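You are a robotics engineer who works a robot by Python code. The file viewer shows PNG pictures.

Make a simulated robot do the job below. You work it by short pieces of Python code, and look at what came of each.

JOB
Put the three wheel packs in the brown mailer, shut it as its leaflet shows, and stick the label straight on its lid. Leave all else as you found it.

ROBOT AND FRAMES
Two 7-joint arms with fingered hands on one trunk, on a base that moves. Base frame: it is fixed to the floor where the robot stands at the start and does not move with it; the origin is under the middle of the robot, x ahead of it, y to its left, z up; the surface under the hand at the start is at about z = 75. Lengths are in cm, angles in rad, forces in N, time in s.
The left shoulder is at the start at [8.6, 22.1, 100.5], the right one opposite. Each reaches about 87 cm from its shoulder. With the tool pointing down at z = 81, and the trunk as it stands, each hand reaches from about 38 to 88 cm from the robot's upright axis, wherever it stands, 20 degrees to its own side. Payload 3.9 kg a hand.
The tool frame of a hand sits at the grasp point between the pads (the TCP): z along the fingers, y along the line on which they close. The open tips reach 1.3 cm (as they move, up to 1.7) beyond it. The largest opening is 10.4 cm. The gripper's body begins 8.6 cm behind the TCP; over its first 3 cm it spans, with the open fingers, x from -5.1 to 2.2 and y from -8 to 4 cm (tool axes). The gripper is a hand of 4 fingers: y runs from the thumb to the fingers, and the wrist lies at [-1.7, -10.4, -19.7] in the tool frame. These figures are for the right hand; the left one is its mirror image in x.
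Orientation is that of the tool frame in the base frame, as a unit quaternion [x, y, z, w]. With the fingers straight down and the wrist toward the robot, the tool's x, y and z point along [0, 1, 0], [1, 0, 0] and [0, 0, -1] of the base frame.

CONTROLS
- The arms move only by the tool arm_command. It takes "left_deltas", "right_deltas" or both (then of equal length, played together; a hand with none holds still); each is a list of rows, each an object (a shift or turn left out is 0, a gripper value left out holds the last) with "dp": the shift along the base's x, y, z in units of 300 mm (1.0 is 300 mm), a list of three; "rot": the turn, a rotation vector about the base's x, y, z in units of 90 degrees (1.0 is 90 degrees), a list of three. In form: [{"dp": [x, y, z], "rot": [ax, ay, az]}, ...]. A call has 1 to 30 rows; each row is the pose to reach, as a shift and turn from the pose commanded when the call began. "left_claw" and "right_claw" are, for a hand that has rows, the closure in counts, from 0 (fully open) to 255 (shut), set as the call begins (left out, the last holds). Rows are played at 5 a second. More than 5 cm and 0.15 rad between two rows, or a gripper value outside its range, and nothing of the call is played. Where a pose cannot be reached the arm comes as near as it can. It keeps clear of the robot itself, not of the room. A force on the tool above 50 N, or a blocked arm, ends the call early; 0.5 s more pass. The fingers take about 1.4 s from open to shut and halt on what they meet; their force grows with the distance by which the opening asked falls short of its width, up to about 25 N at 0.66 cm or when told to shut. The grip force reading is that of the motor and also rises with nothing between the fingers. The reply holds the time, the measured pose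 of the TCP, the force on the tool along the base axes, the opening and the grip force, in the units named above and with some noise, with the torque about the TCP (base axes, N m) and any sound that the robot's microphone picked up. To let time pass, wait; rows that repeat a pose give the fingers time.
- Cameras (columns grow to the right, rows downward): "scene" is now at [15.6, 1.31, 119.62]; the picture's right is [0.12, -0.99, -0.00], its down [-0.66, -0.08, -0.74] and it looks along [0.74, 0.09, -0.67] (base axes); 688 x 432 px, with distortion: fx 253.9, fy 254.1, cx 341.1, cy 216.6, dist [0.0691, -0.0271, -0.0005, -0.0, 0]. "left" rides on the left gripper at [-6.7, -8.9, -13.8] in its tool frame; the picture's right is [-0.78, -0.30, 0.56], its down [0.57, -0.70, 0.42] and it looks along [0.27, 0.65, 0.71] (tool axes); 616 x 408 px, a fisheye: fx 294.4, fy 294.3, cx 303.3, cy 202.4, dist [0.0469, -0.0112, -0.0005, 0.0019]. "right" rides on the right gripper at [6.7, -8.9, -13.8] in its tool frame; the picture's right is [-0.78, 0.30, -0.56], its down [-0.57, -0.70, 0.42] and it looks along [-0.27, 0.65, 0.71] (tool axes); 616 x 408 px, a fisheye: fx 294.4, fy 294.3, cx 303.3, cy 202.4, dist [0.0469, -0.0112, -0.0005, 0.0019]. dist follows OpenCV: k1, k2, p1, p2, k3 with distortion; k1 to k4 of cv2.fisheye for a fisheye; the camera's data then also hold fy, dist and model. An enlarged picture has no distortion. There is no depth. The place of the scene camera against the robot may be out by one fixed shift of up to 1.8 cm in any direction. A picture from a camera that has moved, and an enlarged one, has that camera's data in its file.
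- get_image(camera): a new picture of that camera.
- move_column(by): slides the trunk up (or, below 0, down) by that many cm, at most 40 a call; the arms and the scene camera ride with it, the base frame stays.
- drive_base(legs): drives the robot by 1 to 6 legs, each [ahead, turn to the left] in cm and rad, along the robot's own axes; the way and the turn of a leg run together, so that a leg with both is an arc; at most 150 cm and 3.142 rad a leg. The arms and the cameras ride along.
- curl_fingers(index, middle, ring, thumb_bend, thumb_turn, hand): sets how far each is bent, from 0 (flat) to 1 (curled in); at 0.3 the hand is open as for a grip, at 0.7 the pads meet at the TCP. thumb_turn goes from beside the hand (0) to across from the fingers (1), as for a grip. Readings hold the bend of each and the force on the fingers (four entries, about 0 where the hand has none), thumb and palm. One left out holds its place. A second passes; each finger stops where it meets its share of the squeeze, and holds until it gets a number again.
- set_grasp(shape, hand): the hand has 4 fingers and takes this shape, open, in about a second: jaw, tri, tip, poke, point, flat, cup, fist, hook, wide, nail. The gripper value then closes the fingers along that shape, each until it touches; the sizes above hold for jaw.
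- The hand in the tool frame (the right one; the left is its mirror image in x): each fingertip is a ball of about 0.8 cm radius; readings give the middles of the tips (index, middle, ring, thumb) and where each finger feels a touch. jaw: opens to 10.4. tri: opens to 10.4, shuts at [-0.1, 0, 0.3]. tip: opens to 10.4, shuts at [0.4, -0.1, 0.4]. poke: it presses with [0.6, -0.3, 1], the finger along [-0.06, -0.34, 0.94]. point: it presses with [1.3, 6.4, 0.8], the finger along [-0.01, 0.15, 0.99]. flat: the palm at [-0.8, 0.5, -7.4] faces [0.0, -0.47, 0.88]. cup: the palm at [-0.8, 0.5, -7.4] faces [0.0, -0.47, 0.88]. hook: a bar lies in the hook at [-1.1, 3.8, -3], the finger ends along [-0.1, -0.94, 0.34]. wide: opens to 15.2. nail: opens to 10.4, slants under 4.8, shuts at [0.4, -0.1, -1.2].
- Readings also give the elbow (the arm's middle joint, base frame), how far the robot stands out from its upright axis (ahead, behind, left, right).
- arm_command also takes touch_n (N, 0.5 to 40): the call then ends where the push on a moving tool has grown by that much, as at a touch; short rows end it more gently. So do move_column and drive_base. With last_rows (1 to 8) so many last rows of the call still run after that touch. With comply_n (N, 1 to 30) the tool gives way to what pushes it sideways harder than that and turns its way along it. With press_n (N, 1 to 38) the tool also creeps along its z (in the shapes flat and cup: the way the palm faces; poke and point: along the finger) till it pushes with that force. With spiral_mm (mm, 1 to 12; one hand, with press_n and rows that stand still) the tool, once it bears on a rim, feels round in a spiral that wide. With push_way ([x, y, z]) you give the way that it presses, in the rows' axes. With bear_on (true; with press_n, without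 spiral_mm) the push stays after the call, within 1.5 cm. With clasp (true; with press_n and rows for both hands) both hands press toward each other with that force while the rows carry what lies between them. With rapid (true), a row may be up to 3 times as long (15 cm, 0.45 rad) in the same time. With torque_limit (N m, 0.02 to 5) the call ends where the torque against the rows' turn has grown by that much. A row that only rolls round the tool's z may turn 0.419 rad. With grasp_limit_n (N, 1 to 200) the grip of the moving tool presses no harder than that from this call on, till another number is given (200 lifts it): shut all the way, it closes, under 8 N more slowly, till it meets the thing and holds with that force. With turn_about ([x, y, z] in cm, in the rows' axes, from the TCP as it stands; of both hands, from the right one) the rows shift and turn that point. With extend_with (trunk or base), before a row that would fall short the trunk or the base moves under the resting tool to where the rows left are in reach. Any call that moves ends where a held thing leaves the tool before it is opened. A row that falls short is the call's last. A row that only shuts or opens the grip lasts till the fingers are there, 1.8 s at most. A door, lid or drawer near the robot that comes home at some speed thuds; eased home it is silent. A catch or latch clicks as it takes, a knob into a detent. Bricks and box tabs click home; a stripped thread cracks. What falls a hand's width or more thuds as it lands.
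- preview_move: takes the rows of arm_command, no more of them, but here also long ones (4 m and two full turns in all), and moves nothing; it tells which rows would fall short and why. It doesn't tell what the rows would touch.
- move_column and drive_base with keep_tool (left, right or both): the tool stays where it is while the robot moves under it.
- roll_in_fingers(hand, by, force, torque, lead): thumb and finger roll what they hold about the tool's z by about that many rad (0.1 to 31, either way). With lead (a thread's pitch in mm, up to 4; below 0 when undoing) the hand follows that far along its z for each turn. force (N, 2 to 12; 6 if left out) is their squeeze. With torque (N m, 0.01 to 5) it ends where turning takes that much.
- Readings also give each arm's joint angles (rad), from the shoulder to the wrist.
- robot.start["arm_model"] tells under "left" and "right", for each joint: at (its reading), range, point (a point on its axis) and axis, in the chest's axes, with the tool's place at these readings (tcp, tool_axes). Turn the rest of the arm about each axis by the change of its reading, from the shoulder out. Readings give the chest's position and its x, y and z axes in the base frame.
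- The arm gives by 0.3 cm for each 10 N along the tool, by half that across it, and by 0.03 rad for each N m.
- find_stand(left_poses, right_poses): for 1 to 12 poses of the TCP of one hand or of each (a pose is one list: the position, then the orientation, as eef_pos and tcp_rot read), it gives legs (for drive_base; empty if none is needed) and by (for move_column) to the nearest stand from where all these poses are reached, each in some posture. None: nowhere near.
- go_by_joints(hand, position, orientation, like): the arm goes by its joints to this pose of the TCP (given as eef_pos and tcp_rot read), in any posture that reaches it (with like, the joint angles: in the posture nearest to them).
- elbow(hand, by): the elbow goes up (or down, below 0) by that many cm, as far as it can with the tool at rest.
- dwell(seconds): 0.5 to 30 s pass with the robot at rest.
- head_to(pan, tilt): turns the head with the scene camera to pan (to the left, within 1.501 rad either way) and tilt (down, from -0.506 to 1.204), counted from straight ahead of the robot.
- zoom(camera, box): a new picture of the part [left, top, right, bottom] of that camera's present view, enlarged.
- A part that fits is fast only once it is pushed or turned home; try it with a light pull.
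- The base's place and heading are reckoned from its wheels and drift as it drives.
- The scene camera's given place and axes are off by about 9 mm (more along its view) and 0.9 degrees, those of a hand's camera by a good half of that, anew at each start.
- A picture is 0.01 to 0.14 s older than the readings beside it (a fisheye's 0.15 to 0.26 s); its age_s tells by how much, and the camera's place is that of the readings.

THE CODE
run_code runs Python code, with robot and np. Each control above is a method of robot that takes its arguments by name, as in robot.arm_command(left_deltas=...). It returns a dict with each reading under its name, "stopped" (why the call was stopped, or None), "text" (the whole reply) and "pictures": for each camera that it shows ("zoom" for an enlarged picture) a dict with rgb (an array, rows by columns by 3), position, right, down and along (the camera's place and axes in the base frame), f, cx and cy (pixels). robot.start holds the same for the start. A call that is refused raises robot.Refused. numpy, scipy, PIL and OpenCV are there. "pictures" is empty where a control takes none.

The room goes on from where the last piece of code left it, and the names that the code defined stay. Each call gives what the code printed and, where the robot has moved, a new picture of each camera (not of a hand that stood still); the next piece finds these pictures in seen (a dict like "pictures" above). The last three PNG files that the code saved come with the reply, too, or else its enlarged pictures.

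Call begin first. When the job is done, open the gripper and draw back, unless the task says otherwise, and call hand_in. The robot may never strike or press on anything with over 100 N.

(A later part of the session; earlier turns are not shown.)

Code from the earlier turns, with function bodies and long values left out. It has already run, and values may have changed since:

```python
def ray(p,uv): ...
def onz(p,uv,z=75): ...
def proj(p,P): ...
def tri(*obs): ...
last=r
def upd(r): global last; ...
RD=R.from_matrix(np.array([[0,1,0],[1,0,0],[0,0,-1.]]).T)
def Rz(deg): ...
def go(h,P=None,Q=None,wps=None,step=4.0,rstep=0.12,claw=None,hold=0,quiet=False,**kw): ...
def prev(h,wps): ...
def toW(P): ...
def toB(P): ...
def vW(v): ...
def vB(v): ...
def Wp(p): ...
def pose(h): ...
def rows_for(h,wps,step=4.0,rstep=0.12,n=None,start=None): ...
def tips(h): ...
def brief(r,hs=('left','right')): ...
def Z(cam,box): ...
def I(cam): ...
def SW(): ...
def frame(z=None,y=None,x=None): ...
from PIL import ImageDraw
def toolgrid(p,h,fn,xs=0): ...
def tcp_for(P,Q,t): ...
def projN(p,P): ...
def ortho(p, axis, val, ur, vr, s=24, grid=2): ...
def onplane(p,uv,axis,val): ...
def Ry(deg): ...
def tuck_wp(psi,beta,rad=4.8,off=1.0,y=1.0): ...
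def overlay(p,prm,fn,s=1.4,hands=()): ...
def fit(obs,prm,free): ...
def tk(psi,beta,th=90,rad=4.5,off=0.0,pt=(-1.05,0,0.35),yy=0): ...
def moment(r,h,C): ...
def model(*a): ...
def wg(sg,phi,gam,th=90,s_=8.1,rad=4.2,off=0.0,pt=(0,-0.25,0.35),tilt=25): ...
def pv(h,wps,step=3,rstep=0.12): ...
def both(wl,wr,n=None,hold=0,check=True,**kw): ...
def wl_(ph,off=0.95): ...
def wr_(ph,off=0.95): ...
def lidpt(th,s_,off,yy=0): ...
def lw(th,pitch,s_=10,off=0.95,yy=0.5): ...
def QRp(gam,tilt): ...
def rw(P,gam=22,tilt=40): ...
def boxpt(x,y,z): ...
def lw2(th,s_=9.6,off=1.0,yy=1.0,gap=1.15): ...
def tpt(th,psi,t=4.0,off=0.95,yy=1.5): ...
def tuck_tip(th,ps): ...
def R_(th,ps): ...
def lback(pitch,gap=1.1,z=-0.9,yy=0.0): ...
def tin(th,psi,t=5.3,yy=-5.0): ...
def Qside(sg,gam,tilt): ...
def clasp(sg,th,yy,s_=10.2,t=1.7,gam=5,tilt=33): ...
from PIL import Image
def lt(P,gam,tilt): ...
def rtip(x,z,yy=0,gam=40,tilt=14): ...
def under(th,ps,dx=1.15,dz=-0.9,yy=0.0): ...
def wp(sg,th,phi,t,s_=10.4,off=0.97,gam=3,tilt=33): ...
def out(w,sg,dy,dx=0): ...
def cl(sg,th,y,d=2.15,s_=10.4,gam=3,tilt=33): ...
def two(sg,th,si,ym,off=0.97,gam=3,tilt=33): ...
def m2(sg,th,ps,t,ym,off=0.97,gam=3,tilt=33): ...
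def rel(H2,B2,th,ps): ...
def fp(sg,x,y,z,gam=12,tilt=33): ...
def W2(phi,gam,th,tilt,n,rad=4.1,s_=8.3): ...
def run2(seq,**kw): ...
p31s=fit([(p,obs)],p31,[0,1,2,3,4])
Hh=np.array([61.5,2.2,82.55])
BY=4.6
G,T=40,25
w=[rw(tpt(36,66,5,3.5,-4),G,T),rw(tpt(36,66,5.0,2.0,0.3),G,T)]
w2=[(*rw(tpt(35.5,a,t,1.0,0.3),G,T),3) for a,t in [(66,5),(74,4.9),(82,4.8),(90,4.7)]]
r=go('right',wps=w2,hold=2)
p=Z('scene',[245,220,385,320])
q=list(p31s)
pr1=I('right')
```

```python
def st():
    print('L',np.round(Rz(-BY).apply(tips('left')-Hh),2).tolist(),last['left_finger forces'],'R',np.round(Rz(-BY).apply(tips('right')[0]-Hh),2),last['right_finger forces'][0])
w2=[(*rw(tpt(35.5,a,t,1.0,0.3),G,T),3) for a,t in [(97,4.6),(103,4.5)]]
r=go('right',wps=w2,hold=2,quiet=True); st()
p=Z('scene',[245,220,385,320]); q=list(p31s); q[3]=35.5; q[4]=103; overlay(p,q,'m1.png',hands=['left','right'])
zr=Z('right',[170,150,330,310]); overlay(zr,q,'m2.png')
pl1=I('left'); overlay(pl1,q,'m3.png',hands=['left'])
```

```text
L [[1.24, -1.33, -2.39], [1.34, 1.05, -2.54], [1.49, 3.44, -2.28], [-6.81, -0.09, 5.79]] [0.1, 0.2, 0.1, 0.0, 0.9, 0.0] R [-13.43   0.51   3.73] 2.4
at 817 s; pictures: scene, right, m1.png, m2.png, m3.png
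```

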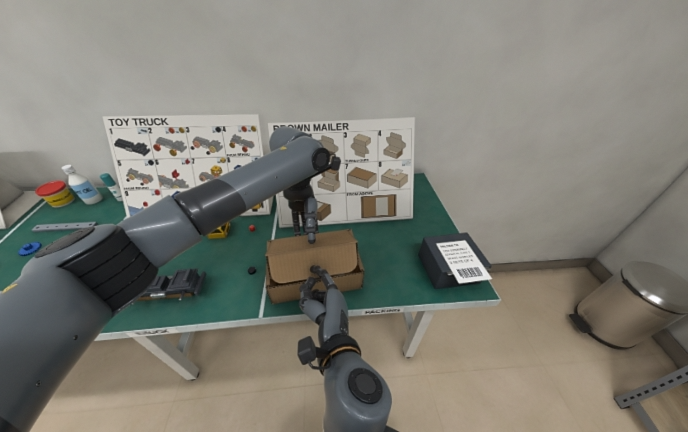

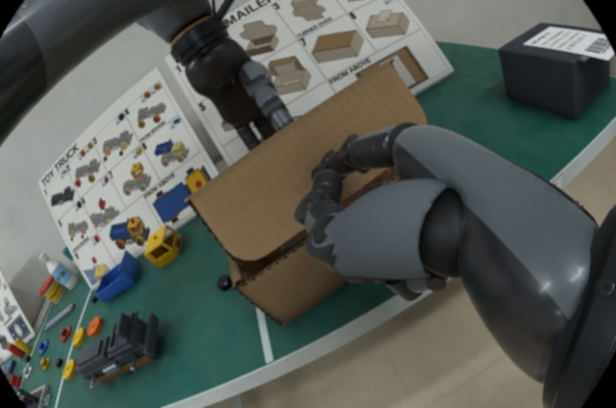

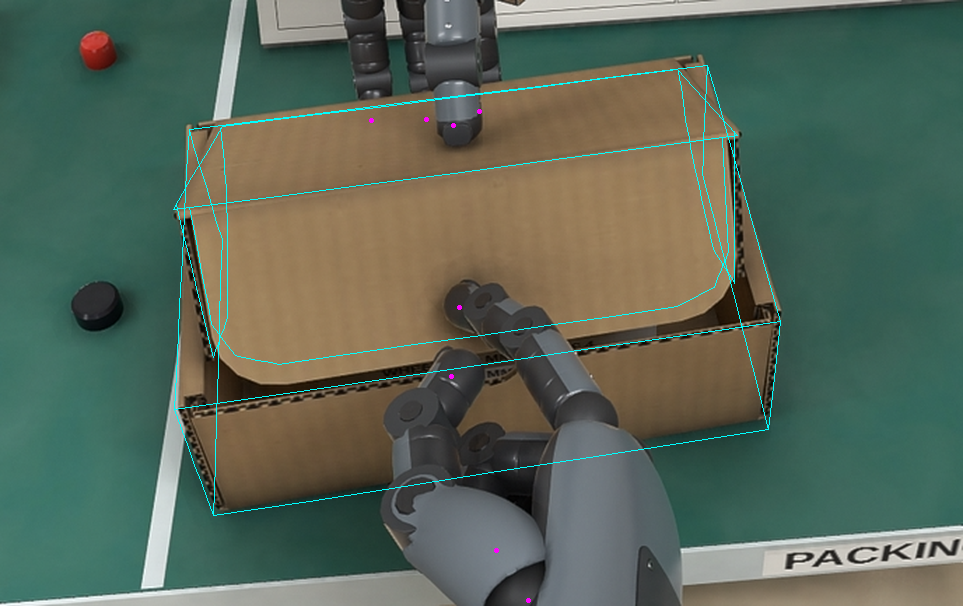

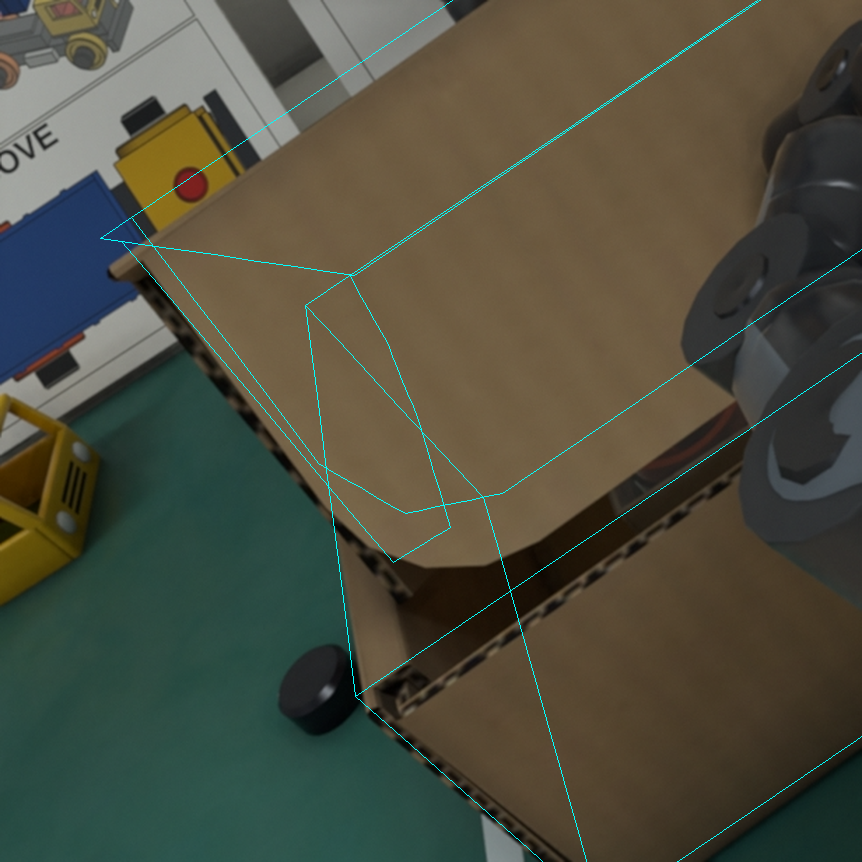

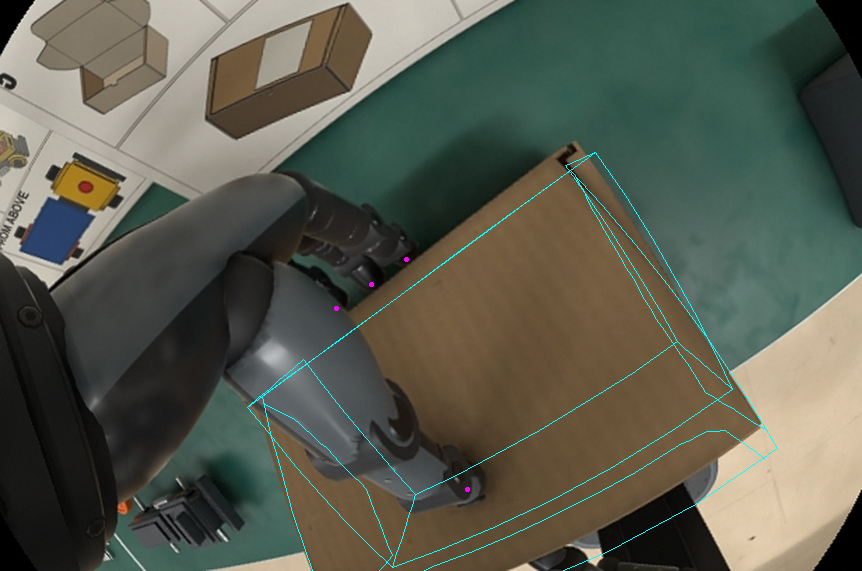

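```python
def step(dl,dr,n=3,hold=2):
    PL,QL=pose('left'); PR,QR=pose('right')
    a={}
    if dl is not None: a['left_deltas']=[{'dp':(vB(Rz(BY).apply(dl))*min(1,(i+1)/n)/30).tolist()} for i in range(n+hold)]
    if dr is not None: a['right_deltas']=[{'dp':(vB(Rz(BY).apply(dr))*min(1,(i+1)/n)/30).tolist()} for i in range(n+hold)]
    r=upd(robot.arm_command(**a))
    if r['stopped']: print('STOP',r['stopped'])
    st(); return r
r=step(None,[0.3,0,-0.1])
r=step([0,0,-0.35],[0.05,0,-0.4])
p=Z('scene',[245,220,385,320]); q=list(p31s); q[0]+=0.4; q[3]=31.5; q[4]=104; overlay(p,q,'m1.png',hands=['left','right'])
zr=Z('right',[190,190,310,310]); Image.fromarray(zr['rgb']).save('zr.png')
```

```text
L [[0.4, -1.23, -2.08], [1.35, 1.03, -2.69], [1.49, 3.42, -2.44], [-7.17, -0.06, 5.93]] [3.0, 0.0, 0.1, 0.0, 0.0, 0.1] R [-12.97   0.38   3.63] 3.1
L [[0.5, -1.26, -2.04], [1.6, 0.93, -2.78], [1.74, 3.32, -2.53], [-6.93, -0.12, 5.84]] [2.7, 0.0, 0.0, 0.0, 0.0, 0.1] R [-13.07   0.16   3.3 ] 2.4
at 824 s; pictures: scene, right, left, m1.png, zr.png
```

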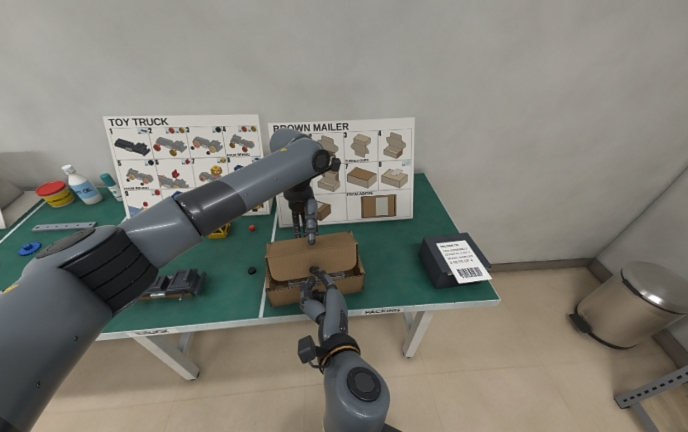

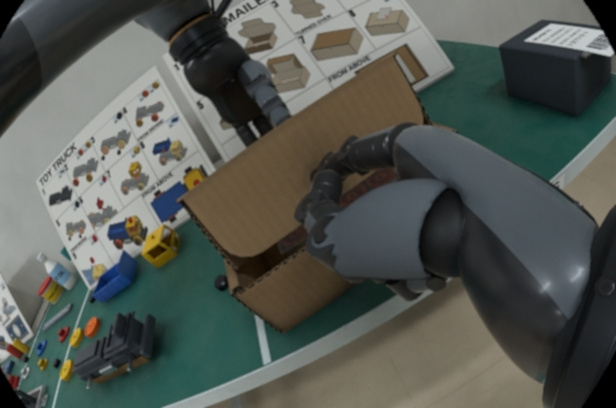

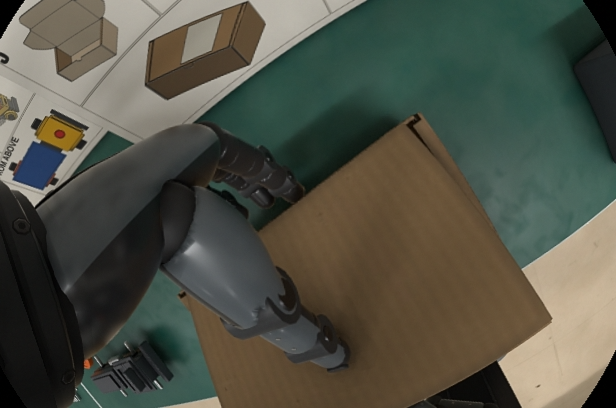

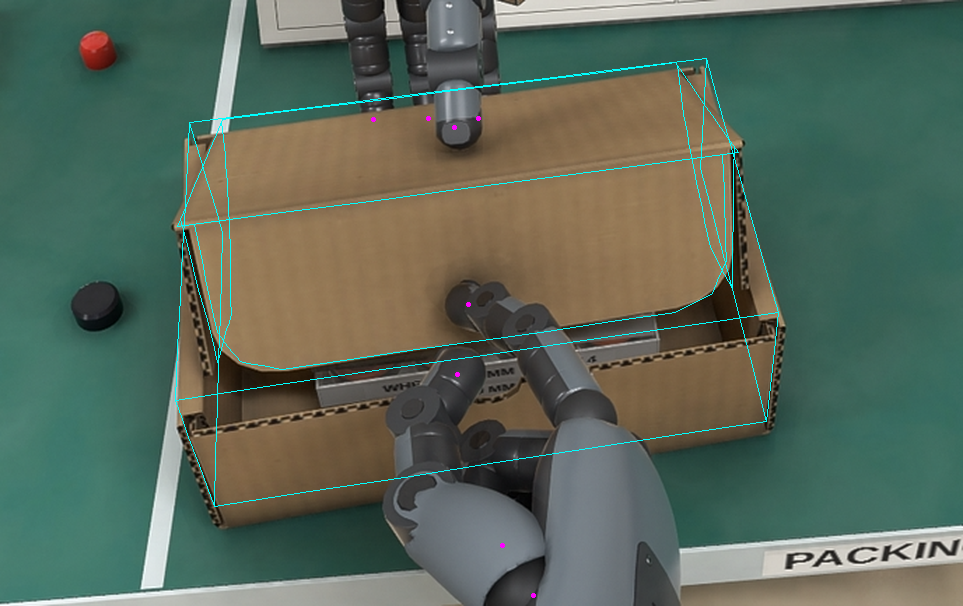

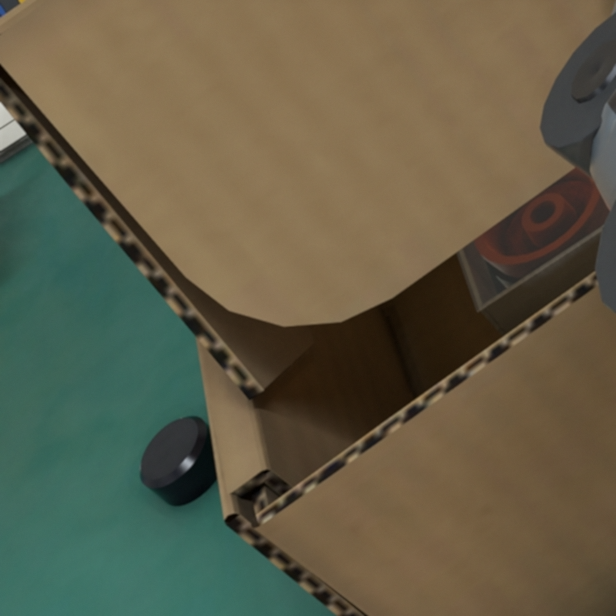

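```python
r=step([0,0,-1.0],[-0.5,0,-0.45],n=4,hold=1)
r=step([0,0,-0.7],[-0.3,0,-0.85],n=4,hold=2)
p=Z('scene',[245,220,385,320]); q=list(p31s); q[0]=61.0; q[3]=26; q[4]=107; overlay(p,q,'m1.png',hands=['left','right'])
zr=Z('right',[190,190,310,310]); Image.fromarray(zr['rgb']).save('zr.png')
```

```text
L [[0.5, -1.29, -3.14], [1.55, 0.89, -3.83], [1.69, 3.28, -3.58], [-7.0, -0.18, 4.9]] [2.0, 0.0, 0.0, 0.0, 2.6, 0.1] R [-13.64   0.44   2.82] 1.8
L [[0.41, -1.32, -3.66], [1.47, 0.99, -4.52], [1.6, 3.38, -4.27], [-6.97, -0.14, 4.08]] [2.7, 0.0, 0.1, 0.1, 3.1, 0.0] R [-13.92   0.42   1.95] 2.3
at 832 s; pictures: scene, right, left, m1.png, zr.png
```

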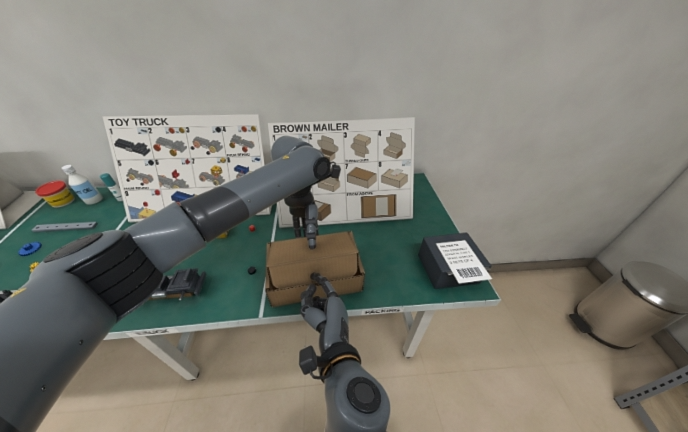

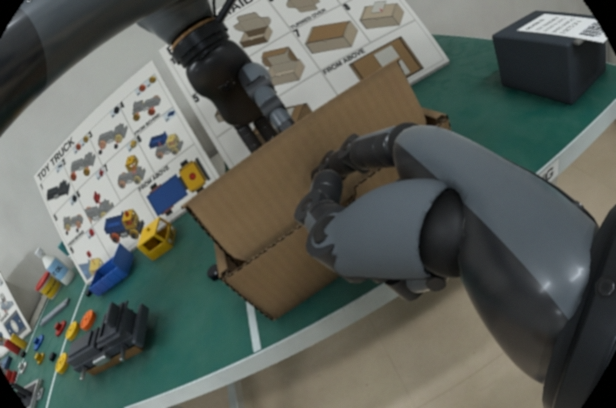

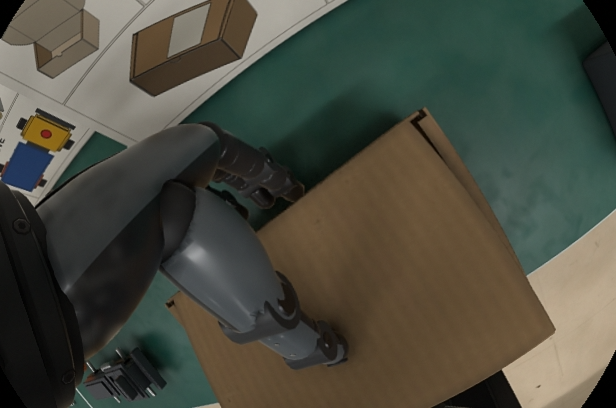

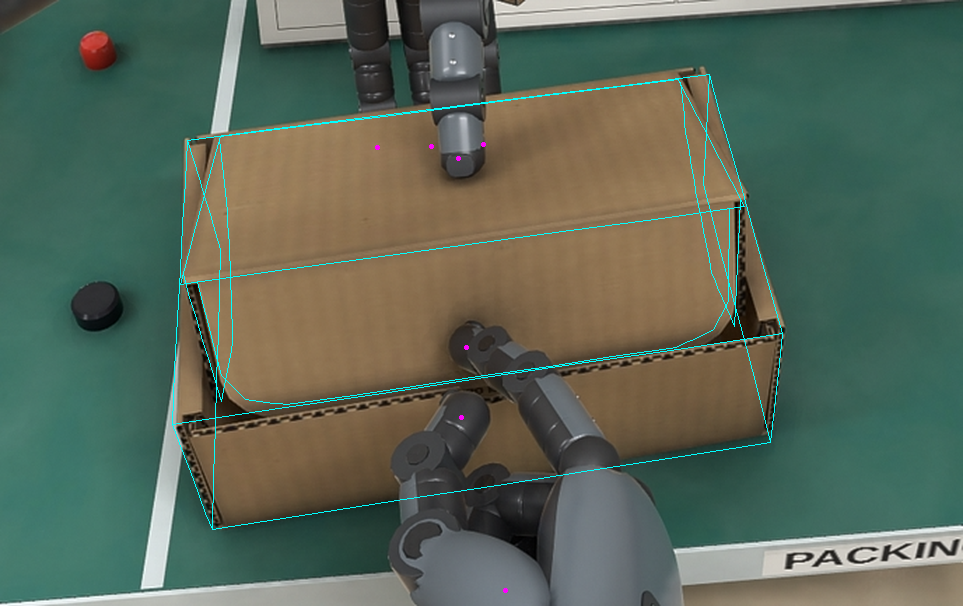

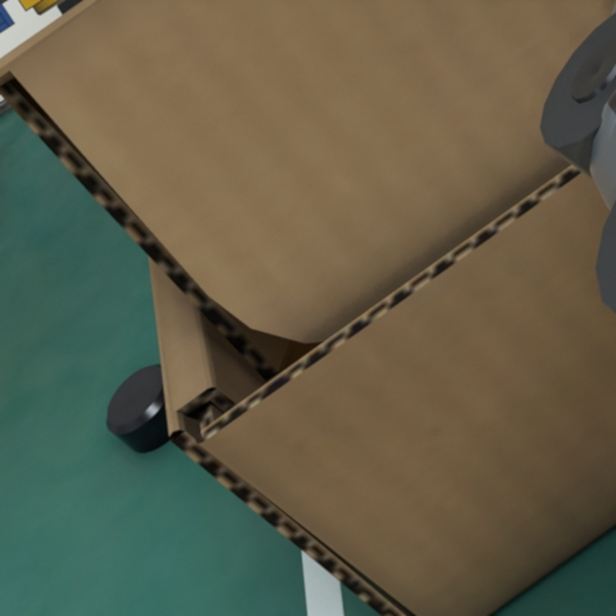

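```python
r=step([0,0,-0.45],[-0.35,0,-0.5],n=3,hold=1)
r=step(None,[-1.2,0,0],n=3,hold=1)
PR,QR=pose('right')
w=[(PR+[0,-14,1],QR)]
if pv('right',w): r=go('right',wps=w,step=3,quiet=True)
st()
HT=boxpt(-0.5,0,0)
def corot(deg,n,**kw):
    PL,QL=pose('left'); ws=[]
    for k in range(1,n+1):
        Rr=Rz(BY)*Ry(-deg*k/n)*Rz(-BY); ws.append((HT+Rr.apply(PL-HT),Rr*QL,1))
    r=go('left',wps=ws,hold=1,quiet=True,**kw); st(); print(vW(r['left_wrist_force']),r['stopped']); return r
r=corot(8,5); r=corot(7,5)
p=Z('scene',[245,220,385,320]); q=list(p31s); q[0]=61.0; q[3]=9; q[4]=95; overlay(p,q,'m1.png',hands=['left'])
```

```text
L [[1.22, -1.34, -4.94], [1.36, 1.05, -5.04], [1.49, 3.44, -4.79], [-6.98, -0.03, 3.55]] [0.0, 0.0, 0.1, 0.1, 3.5, 0.1] R [-14.08   0.4    1.37] 0.0
L [[1.19, -1.47, -4.87], [1.33, 0.91, -4.97], [1.47, 3.31, -4.72], [-6.97, -0.02, 3.5]] [0.1, 0.0, 0.0, 0.1, 3.0, 0.0] R [-15.45   0.45   1.6 ] 0.0
5 every row is in reach
L [[1.13, -1.47, -5.0], [1.28, 0.92, -5.09], [1.42, 3.31, -4.84], [-6.96, -0.22, 3.34]] [0.0, 0.0, 0.1, 0.1, 2.9, 0.1] R [-16.4  -13.63   2.37] 0.0
L [[1.79, -1.46, -4.61], [1.94, 0.93, -4.68], [2.05, 3.32, -4.4], [-7.32, -0.22, 2.49]] [0.0, 0.0, 0.0, 0.0, 2.8, 0.0] R [-16.42 -13.62   2.37] 0.0
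[0.9  0.48 2.4 ] None
L [[2.37, -1.53, -4.32], [2.52, 0.86, -4.37], [2.58, 3.25, -4.08], [-7.58, -0.23, 1.59]] [0.1, 0.1, 0.1, 0.1, 2.9, 0.1] R [-16.41 -13.64   2.37] 0.0
[1.33 0.09 2.4 ] None
at 842 s; pictures: scene, right, left, m1.png
```

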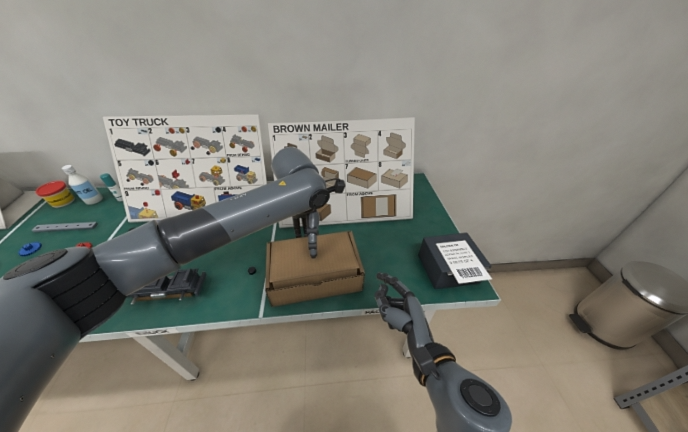

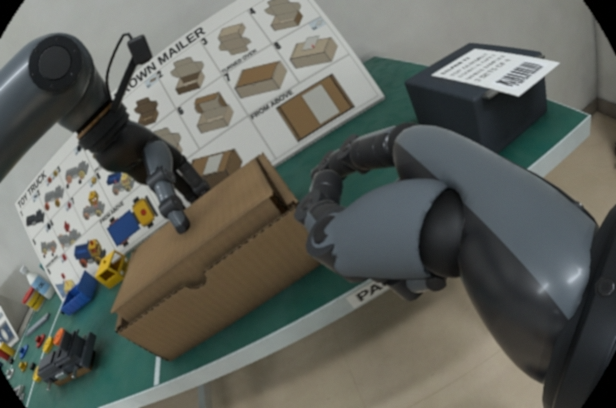

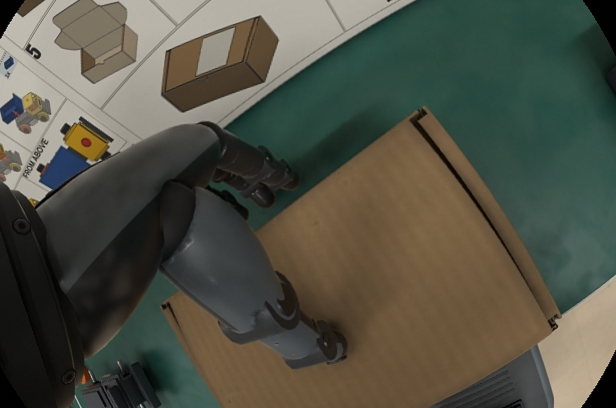

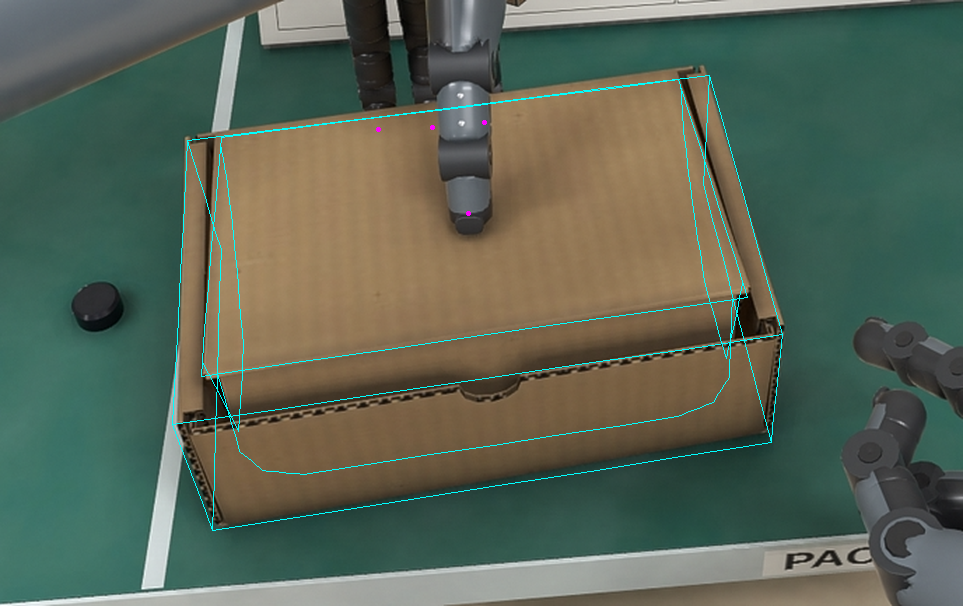

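```python
r=corot(8,5)
for k in range(5):
    r=corot(2,2)
    if last['left_finger forces'][4]>5: break
p=Z('scene',[245,220,385,320]); q[3]=0; q[4]=89; overlay(p,q,'m1.png',hands=['left'])
zr=Z('right',[100,130,340,370]); Image.fromarray(zr['rgb']).save('zr.png')
```

```text
L [[2.9, -1.38, -3.86], [3.06, 1.01, -3.9], [3.08, 3.4, -3.62], [-7.81, -0.16, 0.8]] [0.0, 0.1, 0.0, 0.0, 2.8, 0.0] R [-16.4  -13.65   2.36] 0.1
[0.92 0.07 2.7 ] None
L [[3.01, -1.35, -3.72], [3.17, 1.03, -3.76], [3.19, 3.43, -3.47], [-7.84, -0.15, 0.6]] [0.0, 0.1, 0.0, 0.0, 3.5, 0.1] R [-16.41 -13.64   2.37] 0.0
[-0.66  0.11  3.1 ] None
L [[3.25, -1.45, -3.55], [3.42, 0.94, -3.59], [3.42, 3.33, -3.3], [-7.89, -0.06, 0.25]] [0.0, 0.1, 0.0, 0.0, 6.7, 0.0] R [-16.43 -13.65   2.37] 0.0
[ 0.06 -0.19  6.4 ] None
at 849 s; pictures: scene, left, m1.png, zr.png
```

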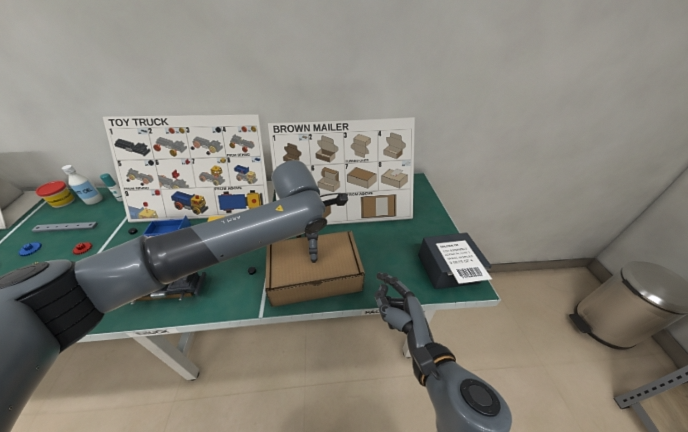

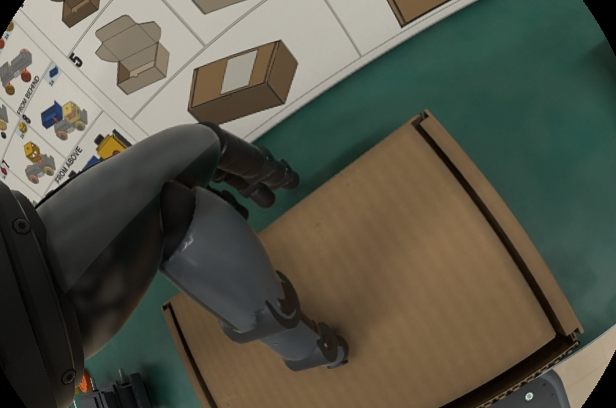

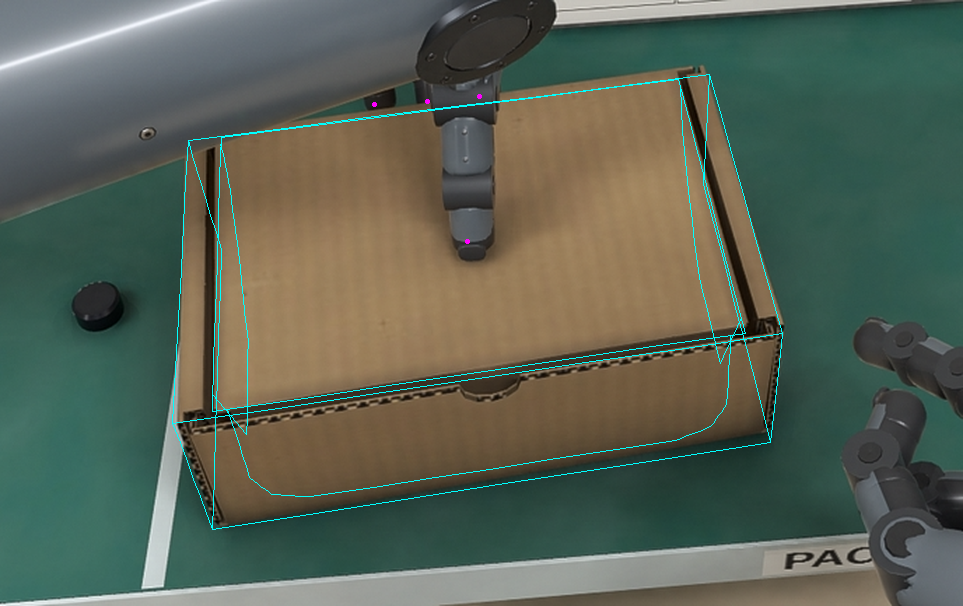

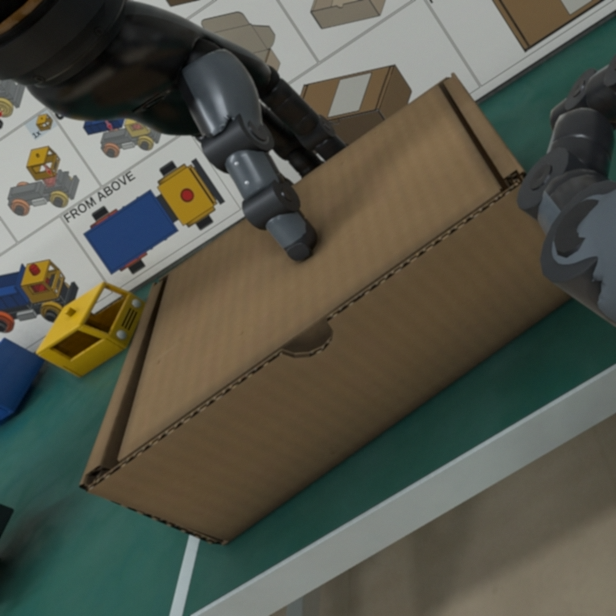

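```python
r=upd(robot.dwell(seconds=5))
for k in range(5):
    PL,QL=pose('left'); r=go('left',wps=[(PL+[0,0,0.25],QL,3)],hold=1,quiet=True); st()
PL,QL=pose('left'); r=go('left',wps=[(PL+[0,0,6],QL,3),(PL+[-6,14,9],QL,5)],hold=1,quiet=True)
p=Z('scene',[245,220,385,320]); overlay(p,q,'m1.png')
zr=Z('right',[100,130,340,370]); Image.fromarray(zr['rgb']).save('zr.png')
```

```text
L [[3.23, -1.5, -3.32], [3.39, 0.89, -3.35], [3.38, 3.28, -3.07], [-7.77, -0.12, 0.43]] [0.1, 0.0, 0.1, 0.0, 3.7, 0.0] R [-16.42 -13.63   2.38] 0.0
L [[3.22, -1.46, -3.23], [3.39, 0.93, -3.25], [3.39, 3.32, -2.96], [-7.82, -0.23, 0.59]] [0.1, 0.0, 0.0, 0.0, 1.5, 0.1] R [-16.4  -13.64   2.37] 0.1
L [[3.31, -1.49, -3.03], [3.47, 0.9, -3.06], [3.46, 3.29, -2.77], [-8.03, -0.21, 0.83]] [0.0, 0.0, 0.1, 0.0, 0.0, 0.0] R [-16.38 -13.65   2.36] 0.1
L [[3.26, -1.36, -2.76], [3.42, 1.03, -2.79], [3.41, 3.42, -2.5], [-8.08, -0.08, 1.1]] [0.1, 0.0, 0.0, 0.1, 0.1, 0.0] R [-16.37 -13.63   2.36] 0.1
L [[3.22, -1.39, -2.49], [3.38, 1.0, -2.52], [3.38, 3.4, -2.23], [-8.12, -0.11, 1.37]] [0.0, 0.0, 0.0, 0.1, 0.0, 0.0] R [-16.38 -13.63   2.37] 0.0
at 866 s; pictures: scene, left, m1.png, zr.png
```

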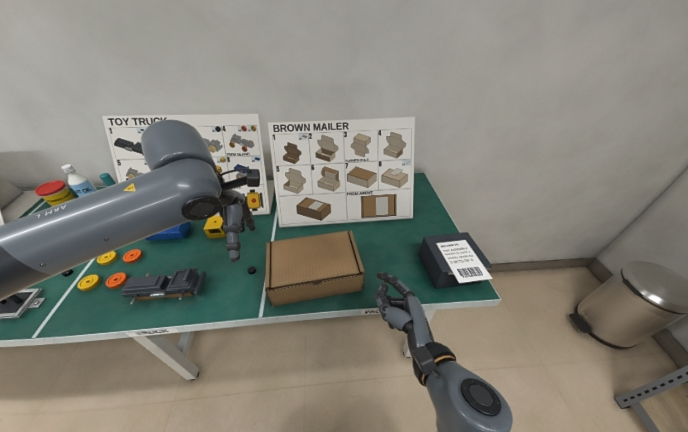

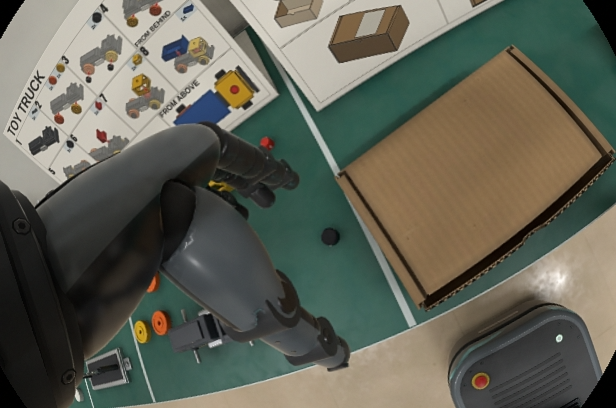

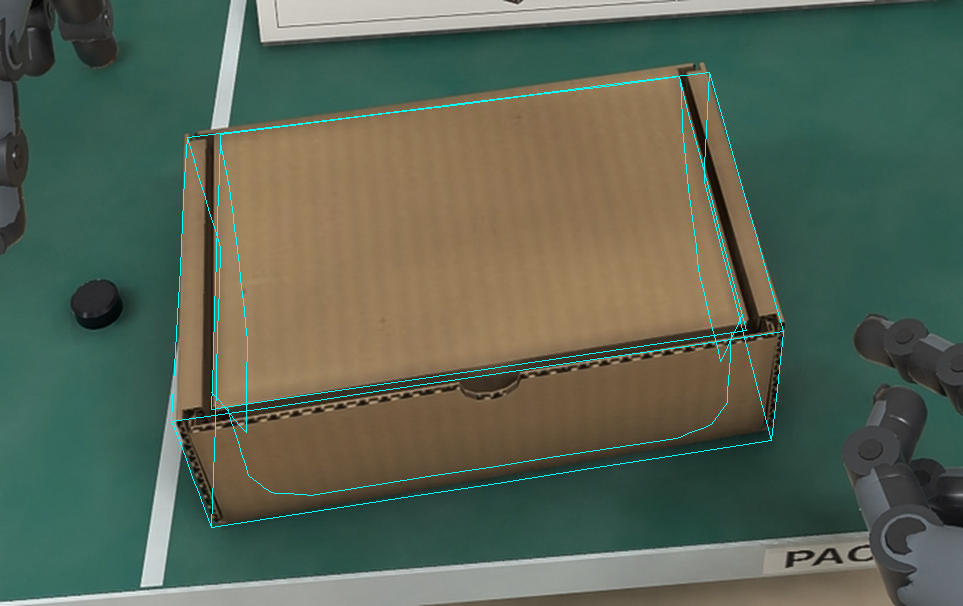

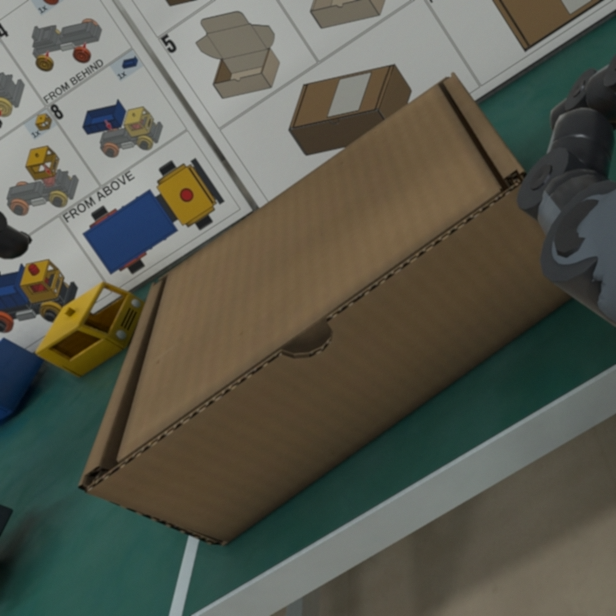

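```python
r=upd(robot.dwell(seconds=20))
zr=Z('right',[100,130,340,370]); Image.fromarray(zr['rgb']).save('zr.png')
ps=Z('scene',[405,220,515,300]); Image.fromarray(ps['rgb']).resize((963,int(ps['rgb'].shape[0]*1.4)),Image.LANCZOS).save('raw.png')
pr=Z('right',[395,25,575,165]); Image.fromarray(pr['rgb']).resize((int(pr['rgb'].shape[1]*1.4),int(pr['rgb'].shape[0]*1.4)),Image.LANCZOS).save('raw2.png')
```

```text
at 890 s; pictures: scene, zr.png, raw.png, raw2.png
```

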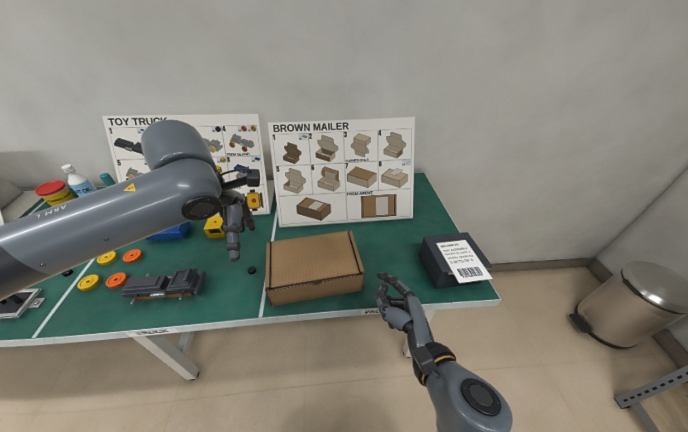

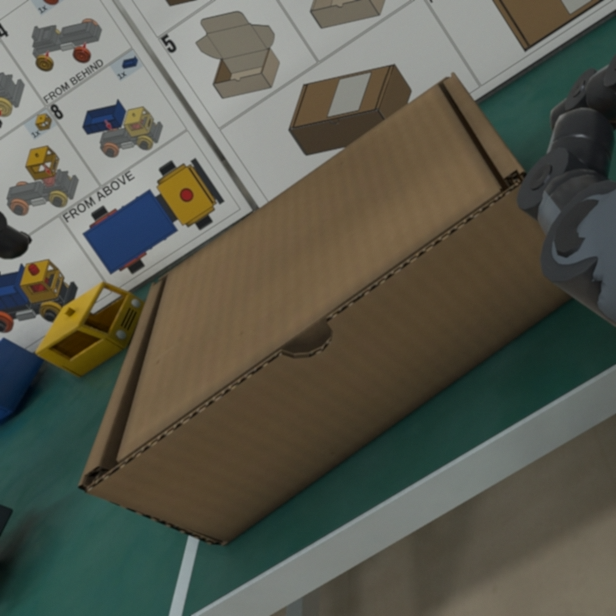

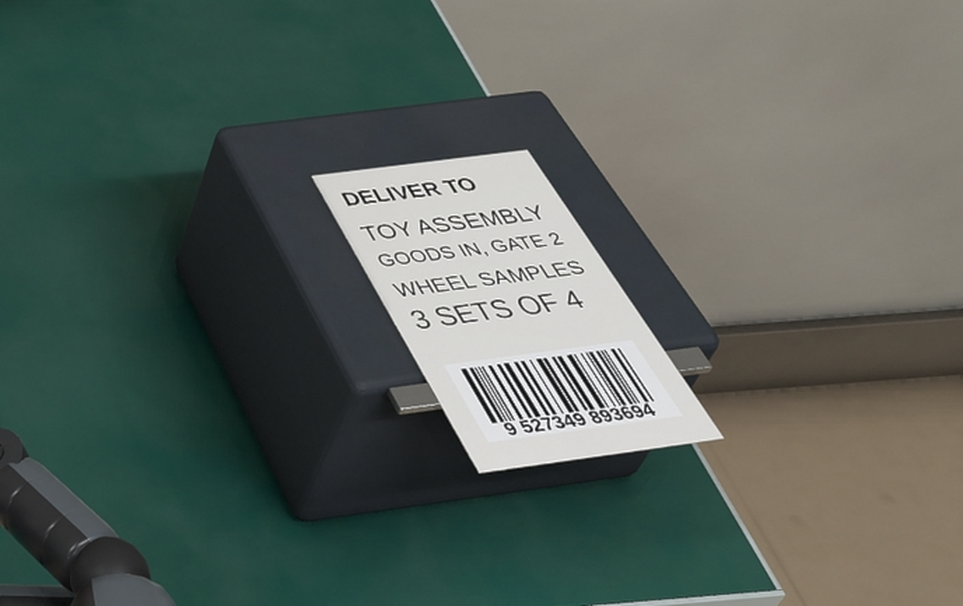

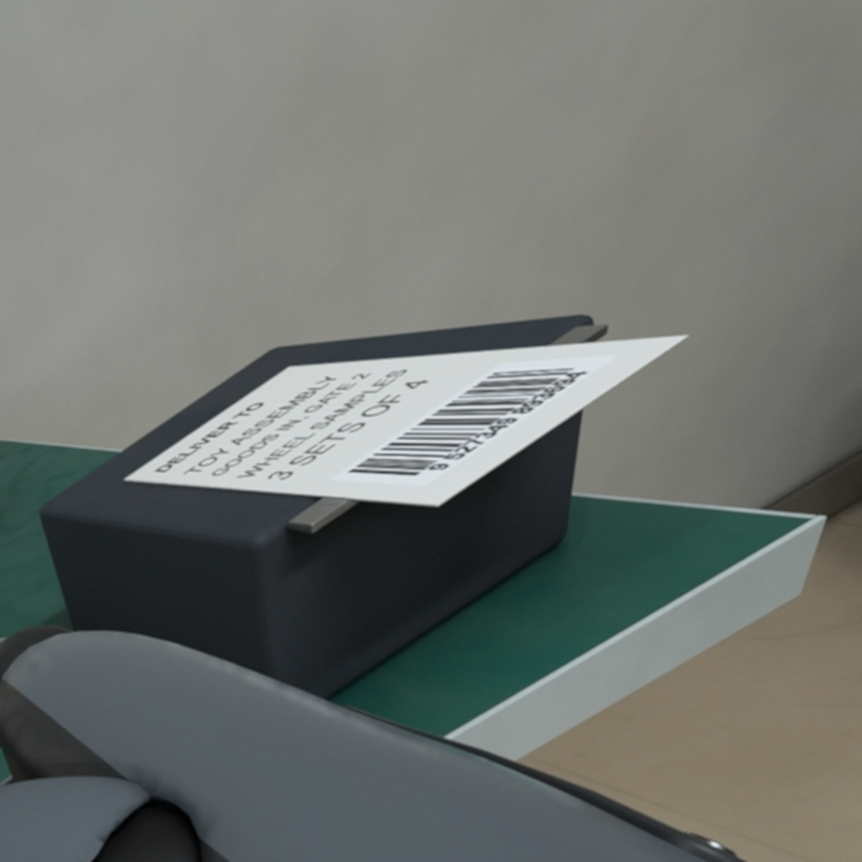

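```python
S={'TL':(311,176),'TR':(527,150),'BL':(478,473),'BR':(724,437),'barL':(402,409),'barR':(711,366),'barLb':(389,389)}
Rr={'TL':(124,479),'TR':(290,366),'BL':(440,505),'BR':(687,335),'barL':(311,527),'barR':(608,325),'barLb':(288,523)}
LB={}
for k in S:
    X,e=tri((ps,np.array(S[k])/1.4),(pr,np.array(Rr[k])/1.4)); LB[k]=X; print(k,X,e, onz(ps,np.array(S[k])/1.4,83.3).round(2))
print(np.linalg.norm(LB['TL']-LB['TR']),np.linalg.norm(LB['TL']-LB['BL']),np.linalg.norm(LB['BL']-LB['BR']))
d=(LB['TL']+LB['TR']-LB['BL']-LB['BR'])/2; print('yaw',np.degrees(np.arctan2(d[1],d[0])),d)
print(last['right_joint angles'],pose('right'))
```

```text
TL [ 55.04 -29.24  83.38] [0.14, 0.14] [ 55.17 -29.16  83.3 ]
TR [ 55.23 -36.58  83.59] [0.11, 0.11] [ 55.55 -36.72  83.3 ]
BL [ 43.65 -29.82  83.37] [0.19, 0.19] [ 43.85 -29.75  83.3 ]
BR [ 44.07 -37.24  83.51] [0.09, 0.09] [ 44.29 -37.37  83.3 ]
barL [ 46.23 -28.71  83.04] [0.13, 0.13] [ 46.15 -28.47  83.3 ]
barR [ 46.51 -38.25  83.41] [0.11, 0.11] [ 46.69 -38.29  83.3 ]
barLb [ 46.87 -28.57  83.15] [0.15, 0.15] [ 46.87 -28.37  83.3 ]
7.345461183615362 11.4047621632369 7.433195813376641
yaw 3.147462806689003 [11.28  0.62  0.04]
[-0.454, 0.831, -0.71, 2.337, -0.915, -0.607, 2.62] (array([40.81, -9.43, 83.79]), Rotation.from_matrix(array([[ 0.25,  0.82,  0.52],
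                            [ 0.34, -0.58,  0.74],
                            [ 0.91, -0.  , -0.42]])))
at 890 s; pictures: none, as the robot has not moved
```

```python
LY=3.1; LE=np.array([43.9,-33.5,83.38])
ptT=(0,0,0.35)
def lg(dx,beta,dz=0):
    Q=Rz(LY)*Ry(-beta)*RD; return (tcp_for(LE+Rz(LY).apply([dx,0,dz]),Q,ptT),Q)
for beta in (90,82,75,65):
    w=[(np.array([36,-20,86.]),None),lg(-6,beta),lg(1.2,beta)]
    print(beta,end=' '); pv('right',w,step=4,rstep=0.14)
```

```text
90 17 right hand would fall short: row 9 (row 9: the arm would meet the robot's body; short by 0.9 cm and 0.105 rad; another posture of the arm reaches the last pose; with extend_with the robot looks for a place from which the rows are in reach)
82 17 right hand would fall short: row 11 (row 11: the arm would meet the robot's body; short by 1.2 cm and 0.122 rad; another posture of the arm reaches the last pose; with extend_with the robot looks for a place from which the rows are in reach)
75 16 every row is in reach
65 15 every row is in reach
at 893 s; pictures: scene
```

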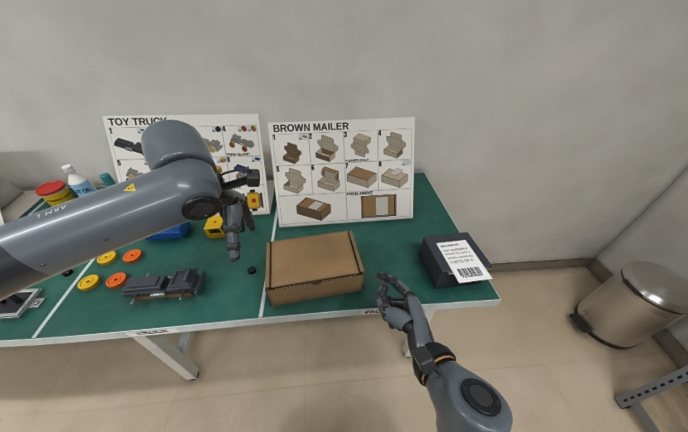

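```python
r=upd(robot.drive_base(legs=[[-8.0,0.0]])); brief(r); print(r['robot x, y, heading'])
r=upd(robot.set_grasp(shape='tri',hand='right'))
for beta in (90,82):
    w=[lg(-7,beta),lg(1.2,beta)]
    print(beta,end=' '); pv('right',w,step=4,rstep=0.14)
    Q=Rz(4.6)*Ry(-(beta-10))*RD
    pv('right',w+[lg(-1,beta,4),(np.array([49.5,0,85.]),Q)],step=5,rstep=0.14)
```

```text
left posW [45.42 15.68 91.14] F [-0.43  0.39 -0.1 ] w 9.64 gf 0.0 ff [0.0, 0.0, 0.0, 0.1, 0.0, 0.0]
right posW [32.97 -9.54 83.68] F [-0.24 -0.91 -0.5 ] w 0.0 gf 0.0 ff [0.0, 0.0, 0.1, 0.0, 0.0, 0.0]
[0.54, 10.11, -0.302]
90 15 every row is in reach
22 every row is in reach
82 15 every row is in reach
22 every row is in reach
at 899 s; pictures: scene, right, left
```

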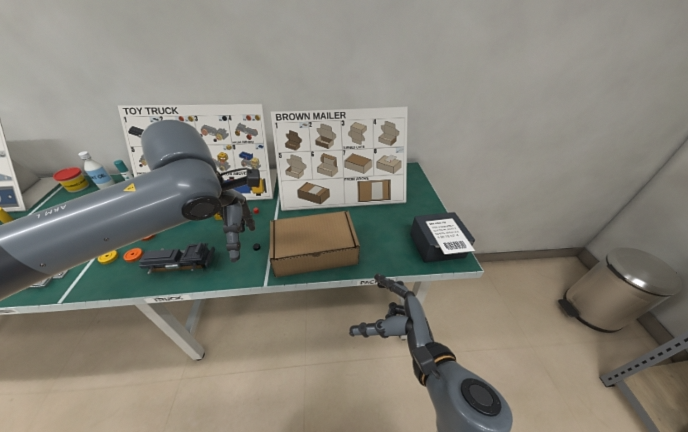

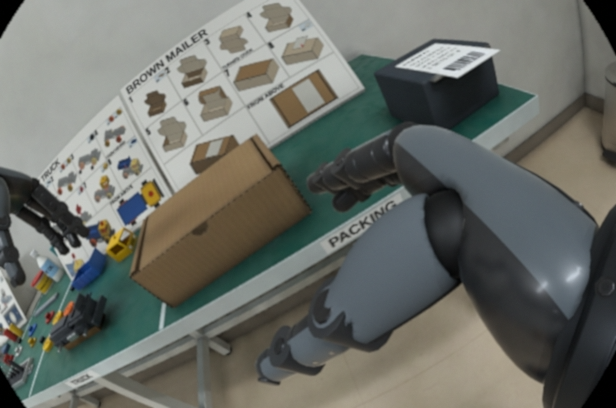

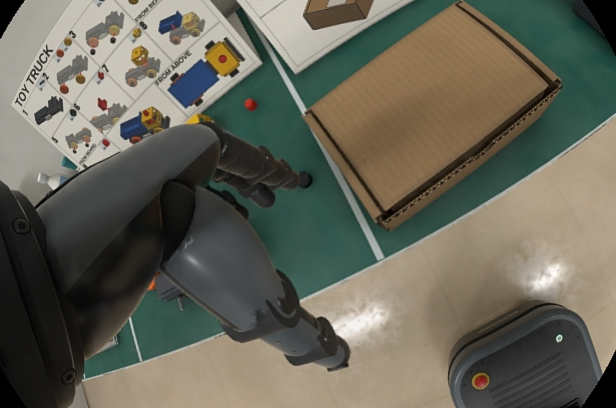

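```python
w=[lg(-6,90)]
r=go('right',wps=w,step=3,rstep=0.12,claw=185,hold=2,grasp_limit_n=10)
pr=I('right'); ps=Z('scene',[400,200,500,280])
def mark(p,pts,fn,s=1.4,lines=()):
    im=Image.fromarray(p['rgb']).convert('RGB'); im=im.resize((int(im.width*s),int(im.height*s)),Image.LANCZOS); d=ImageDraw.Draw(im)
    for t in pts:
        u=proj(p,t)*s; d.ellipse([u[0]-2,u[1]-2,u[0]+2,u[1]+2],fill=(255,0,255))
    for ln in lines:
        pp=[]
        for a,b in zip(ln[:-1],ln[1:]): pp+=[tuple(proj(p,a+(b-a)*k/6)*s) for k in range(7)]
        d.line(pp,fill=(0,255,255),width=1)
    im.save(fn)
mark(pr,list(LB.values())+list(tips('right')),'m2.png'); mark(ps,list(LB.values())+list(tips('right')),'m1.png')
```

```text
right posW [ 37.53 -33.72  83.52] F [ 0.37 -0.2   0.2 ] w 2.86 gf 0.1 ff [0.0, 0.0, 0.0, 0.0, 0.0, 0.0]
  >> None ["right joints allow a turn about the tool's z of: [0.175, -2.618]"]
at 906 s; pictures: scene, right, m2.png, m1.png
```

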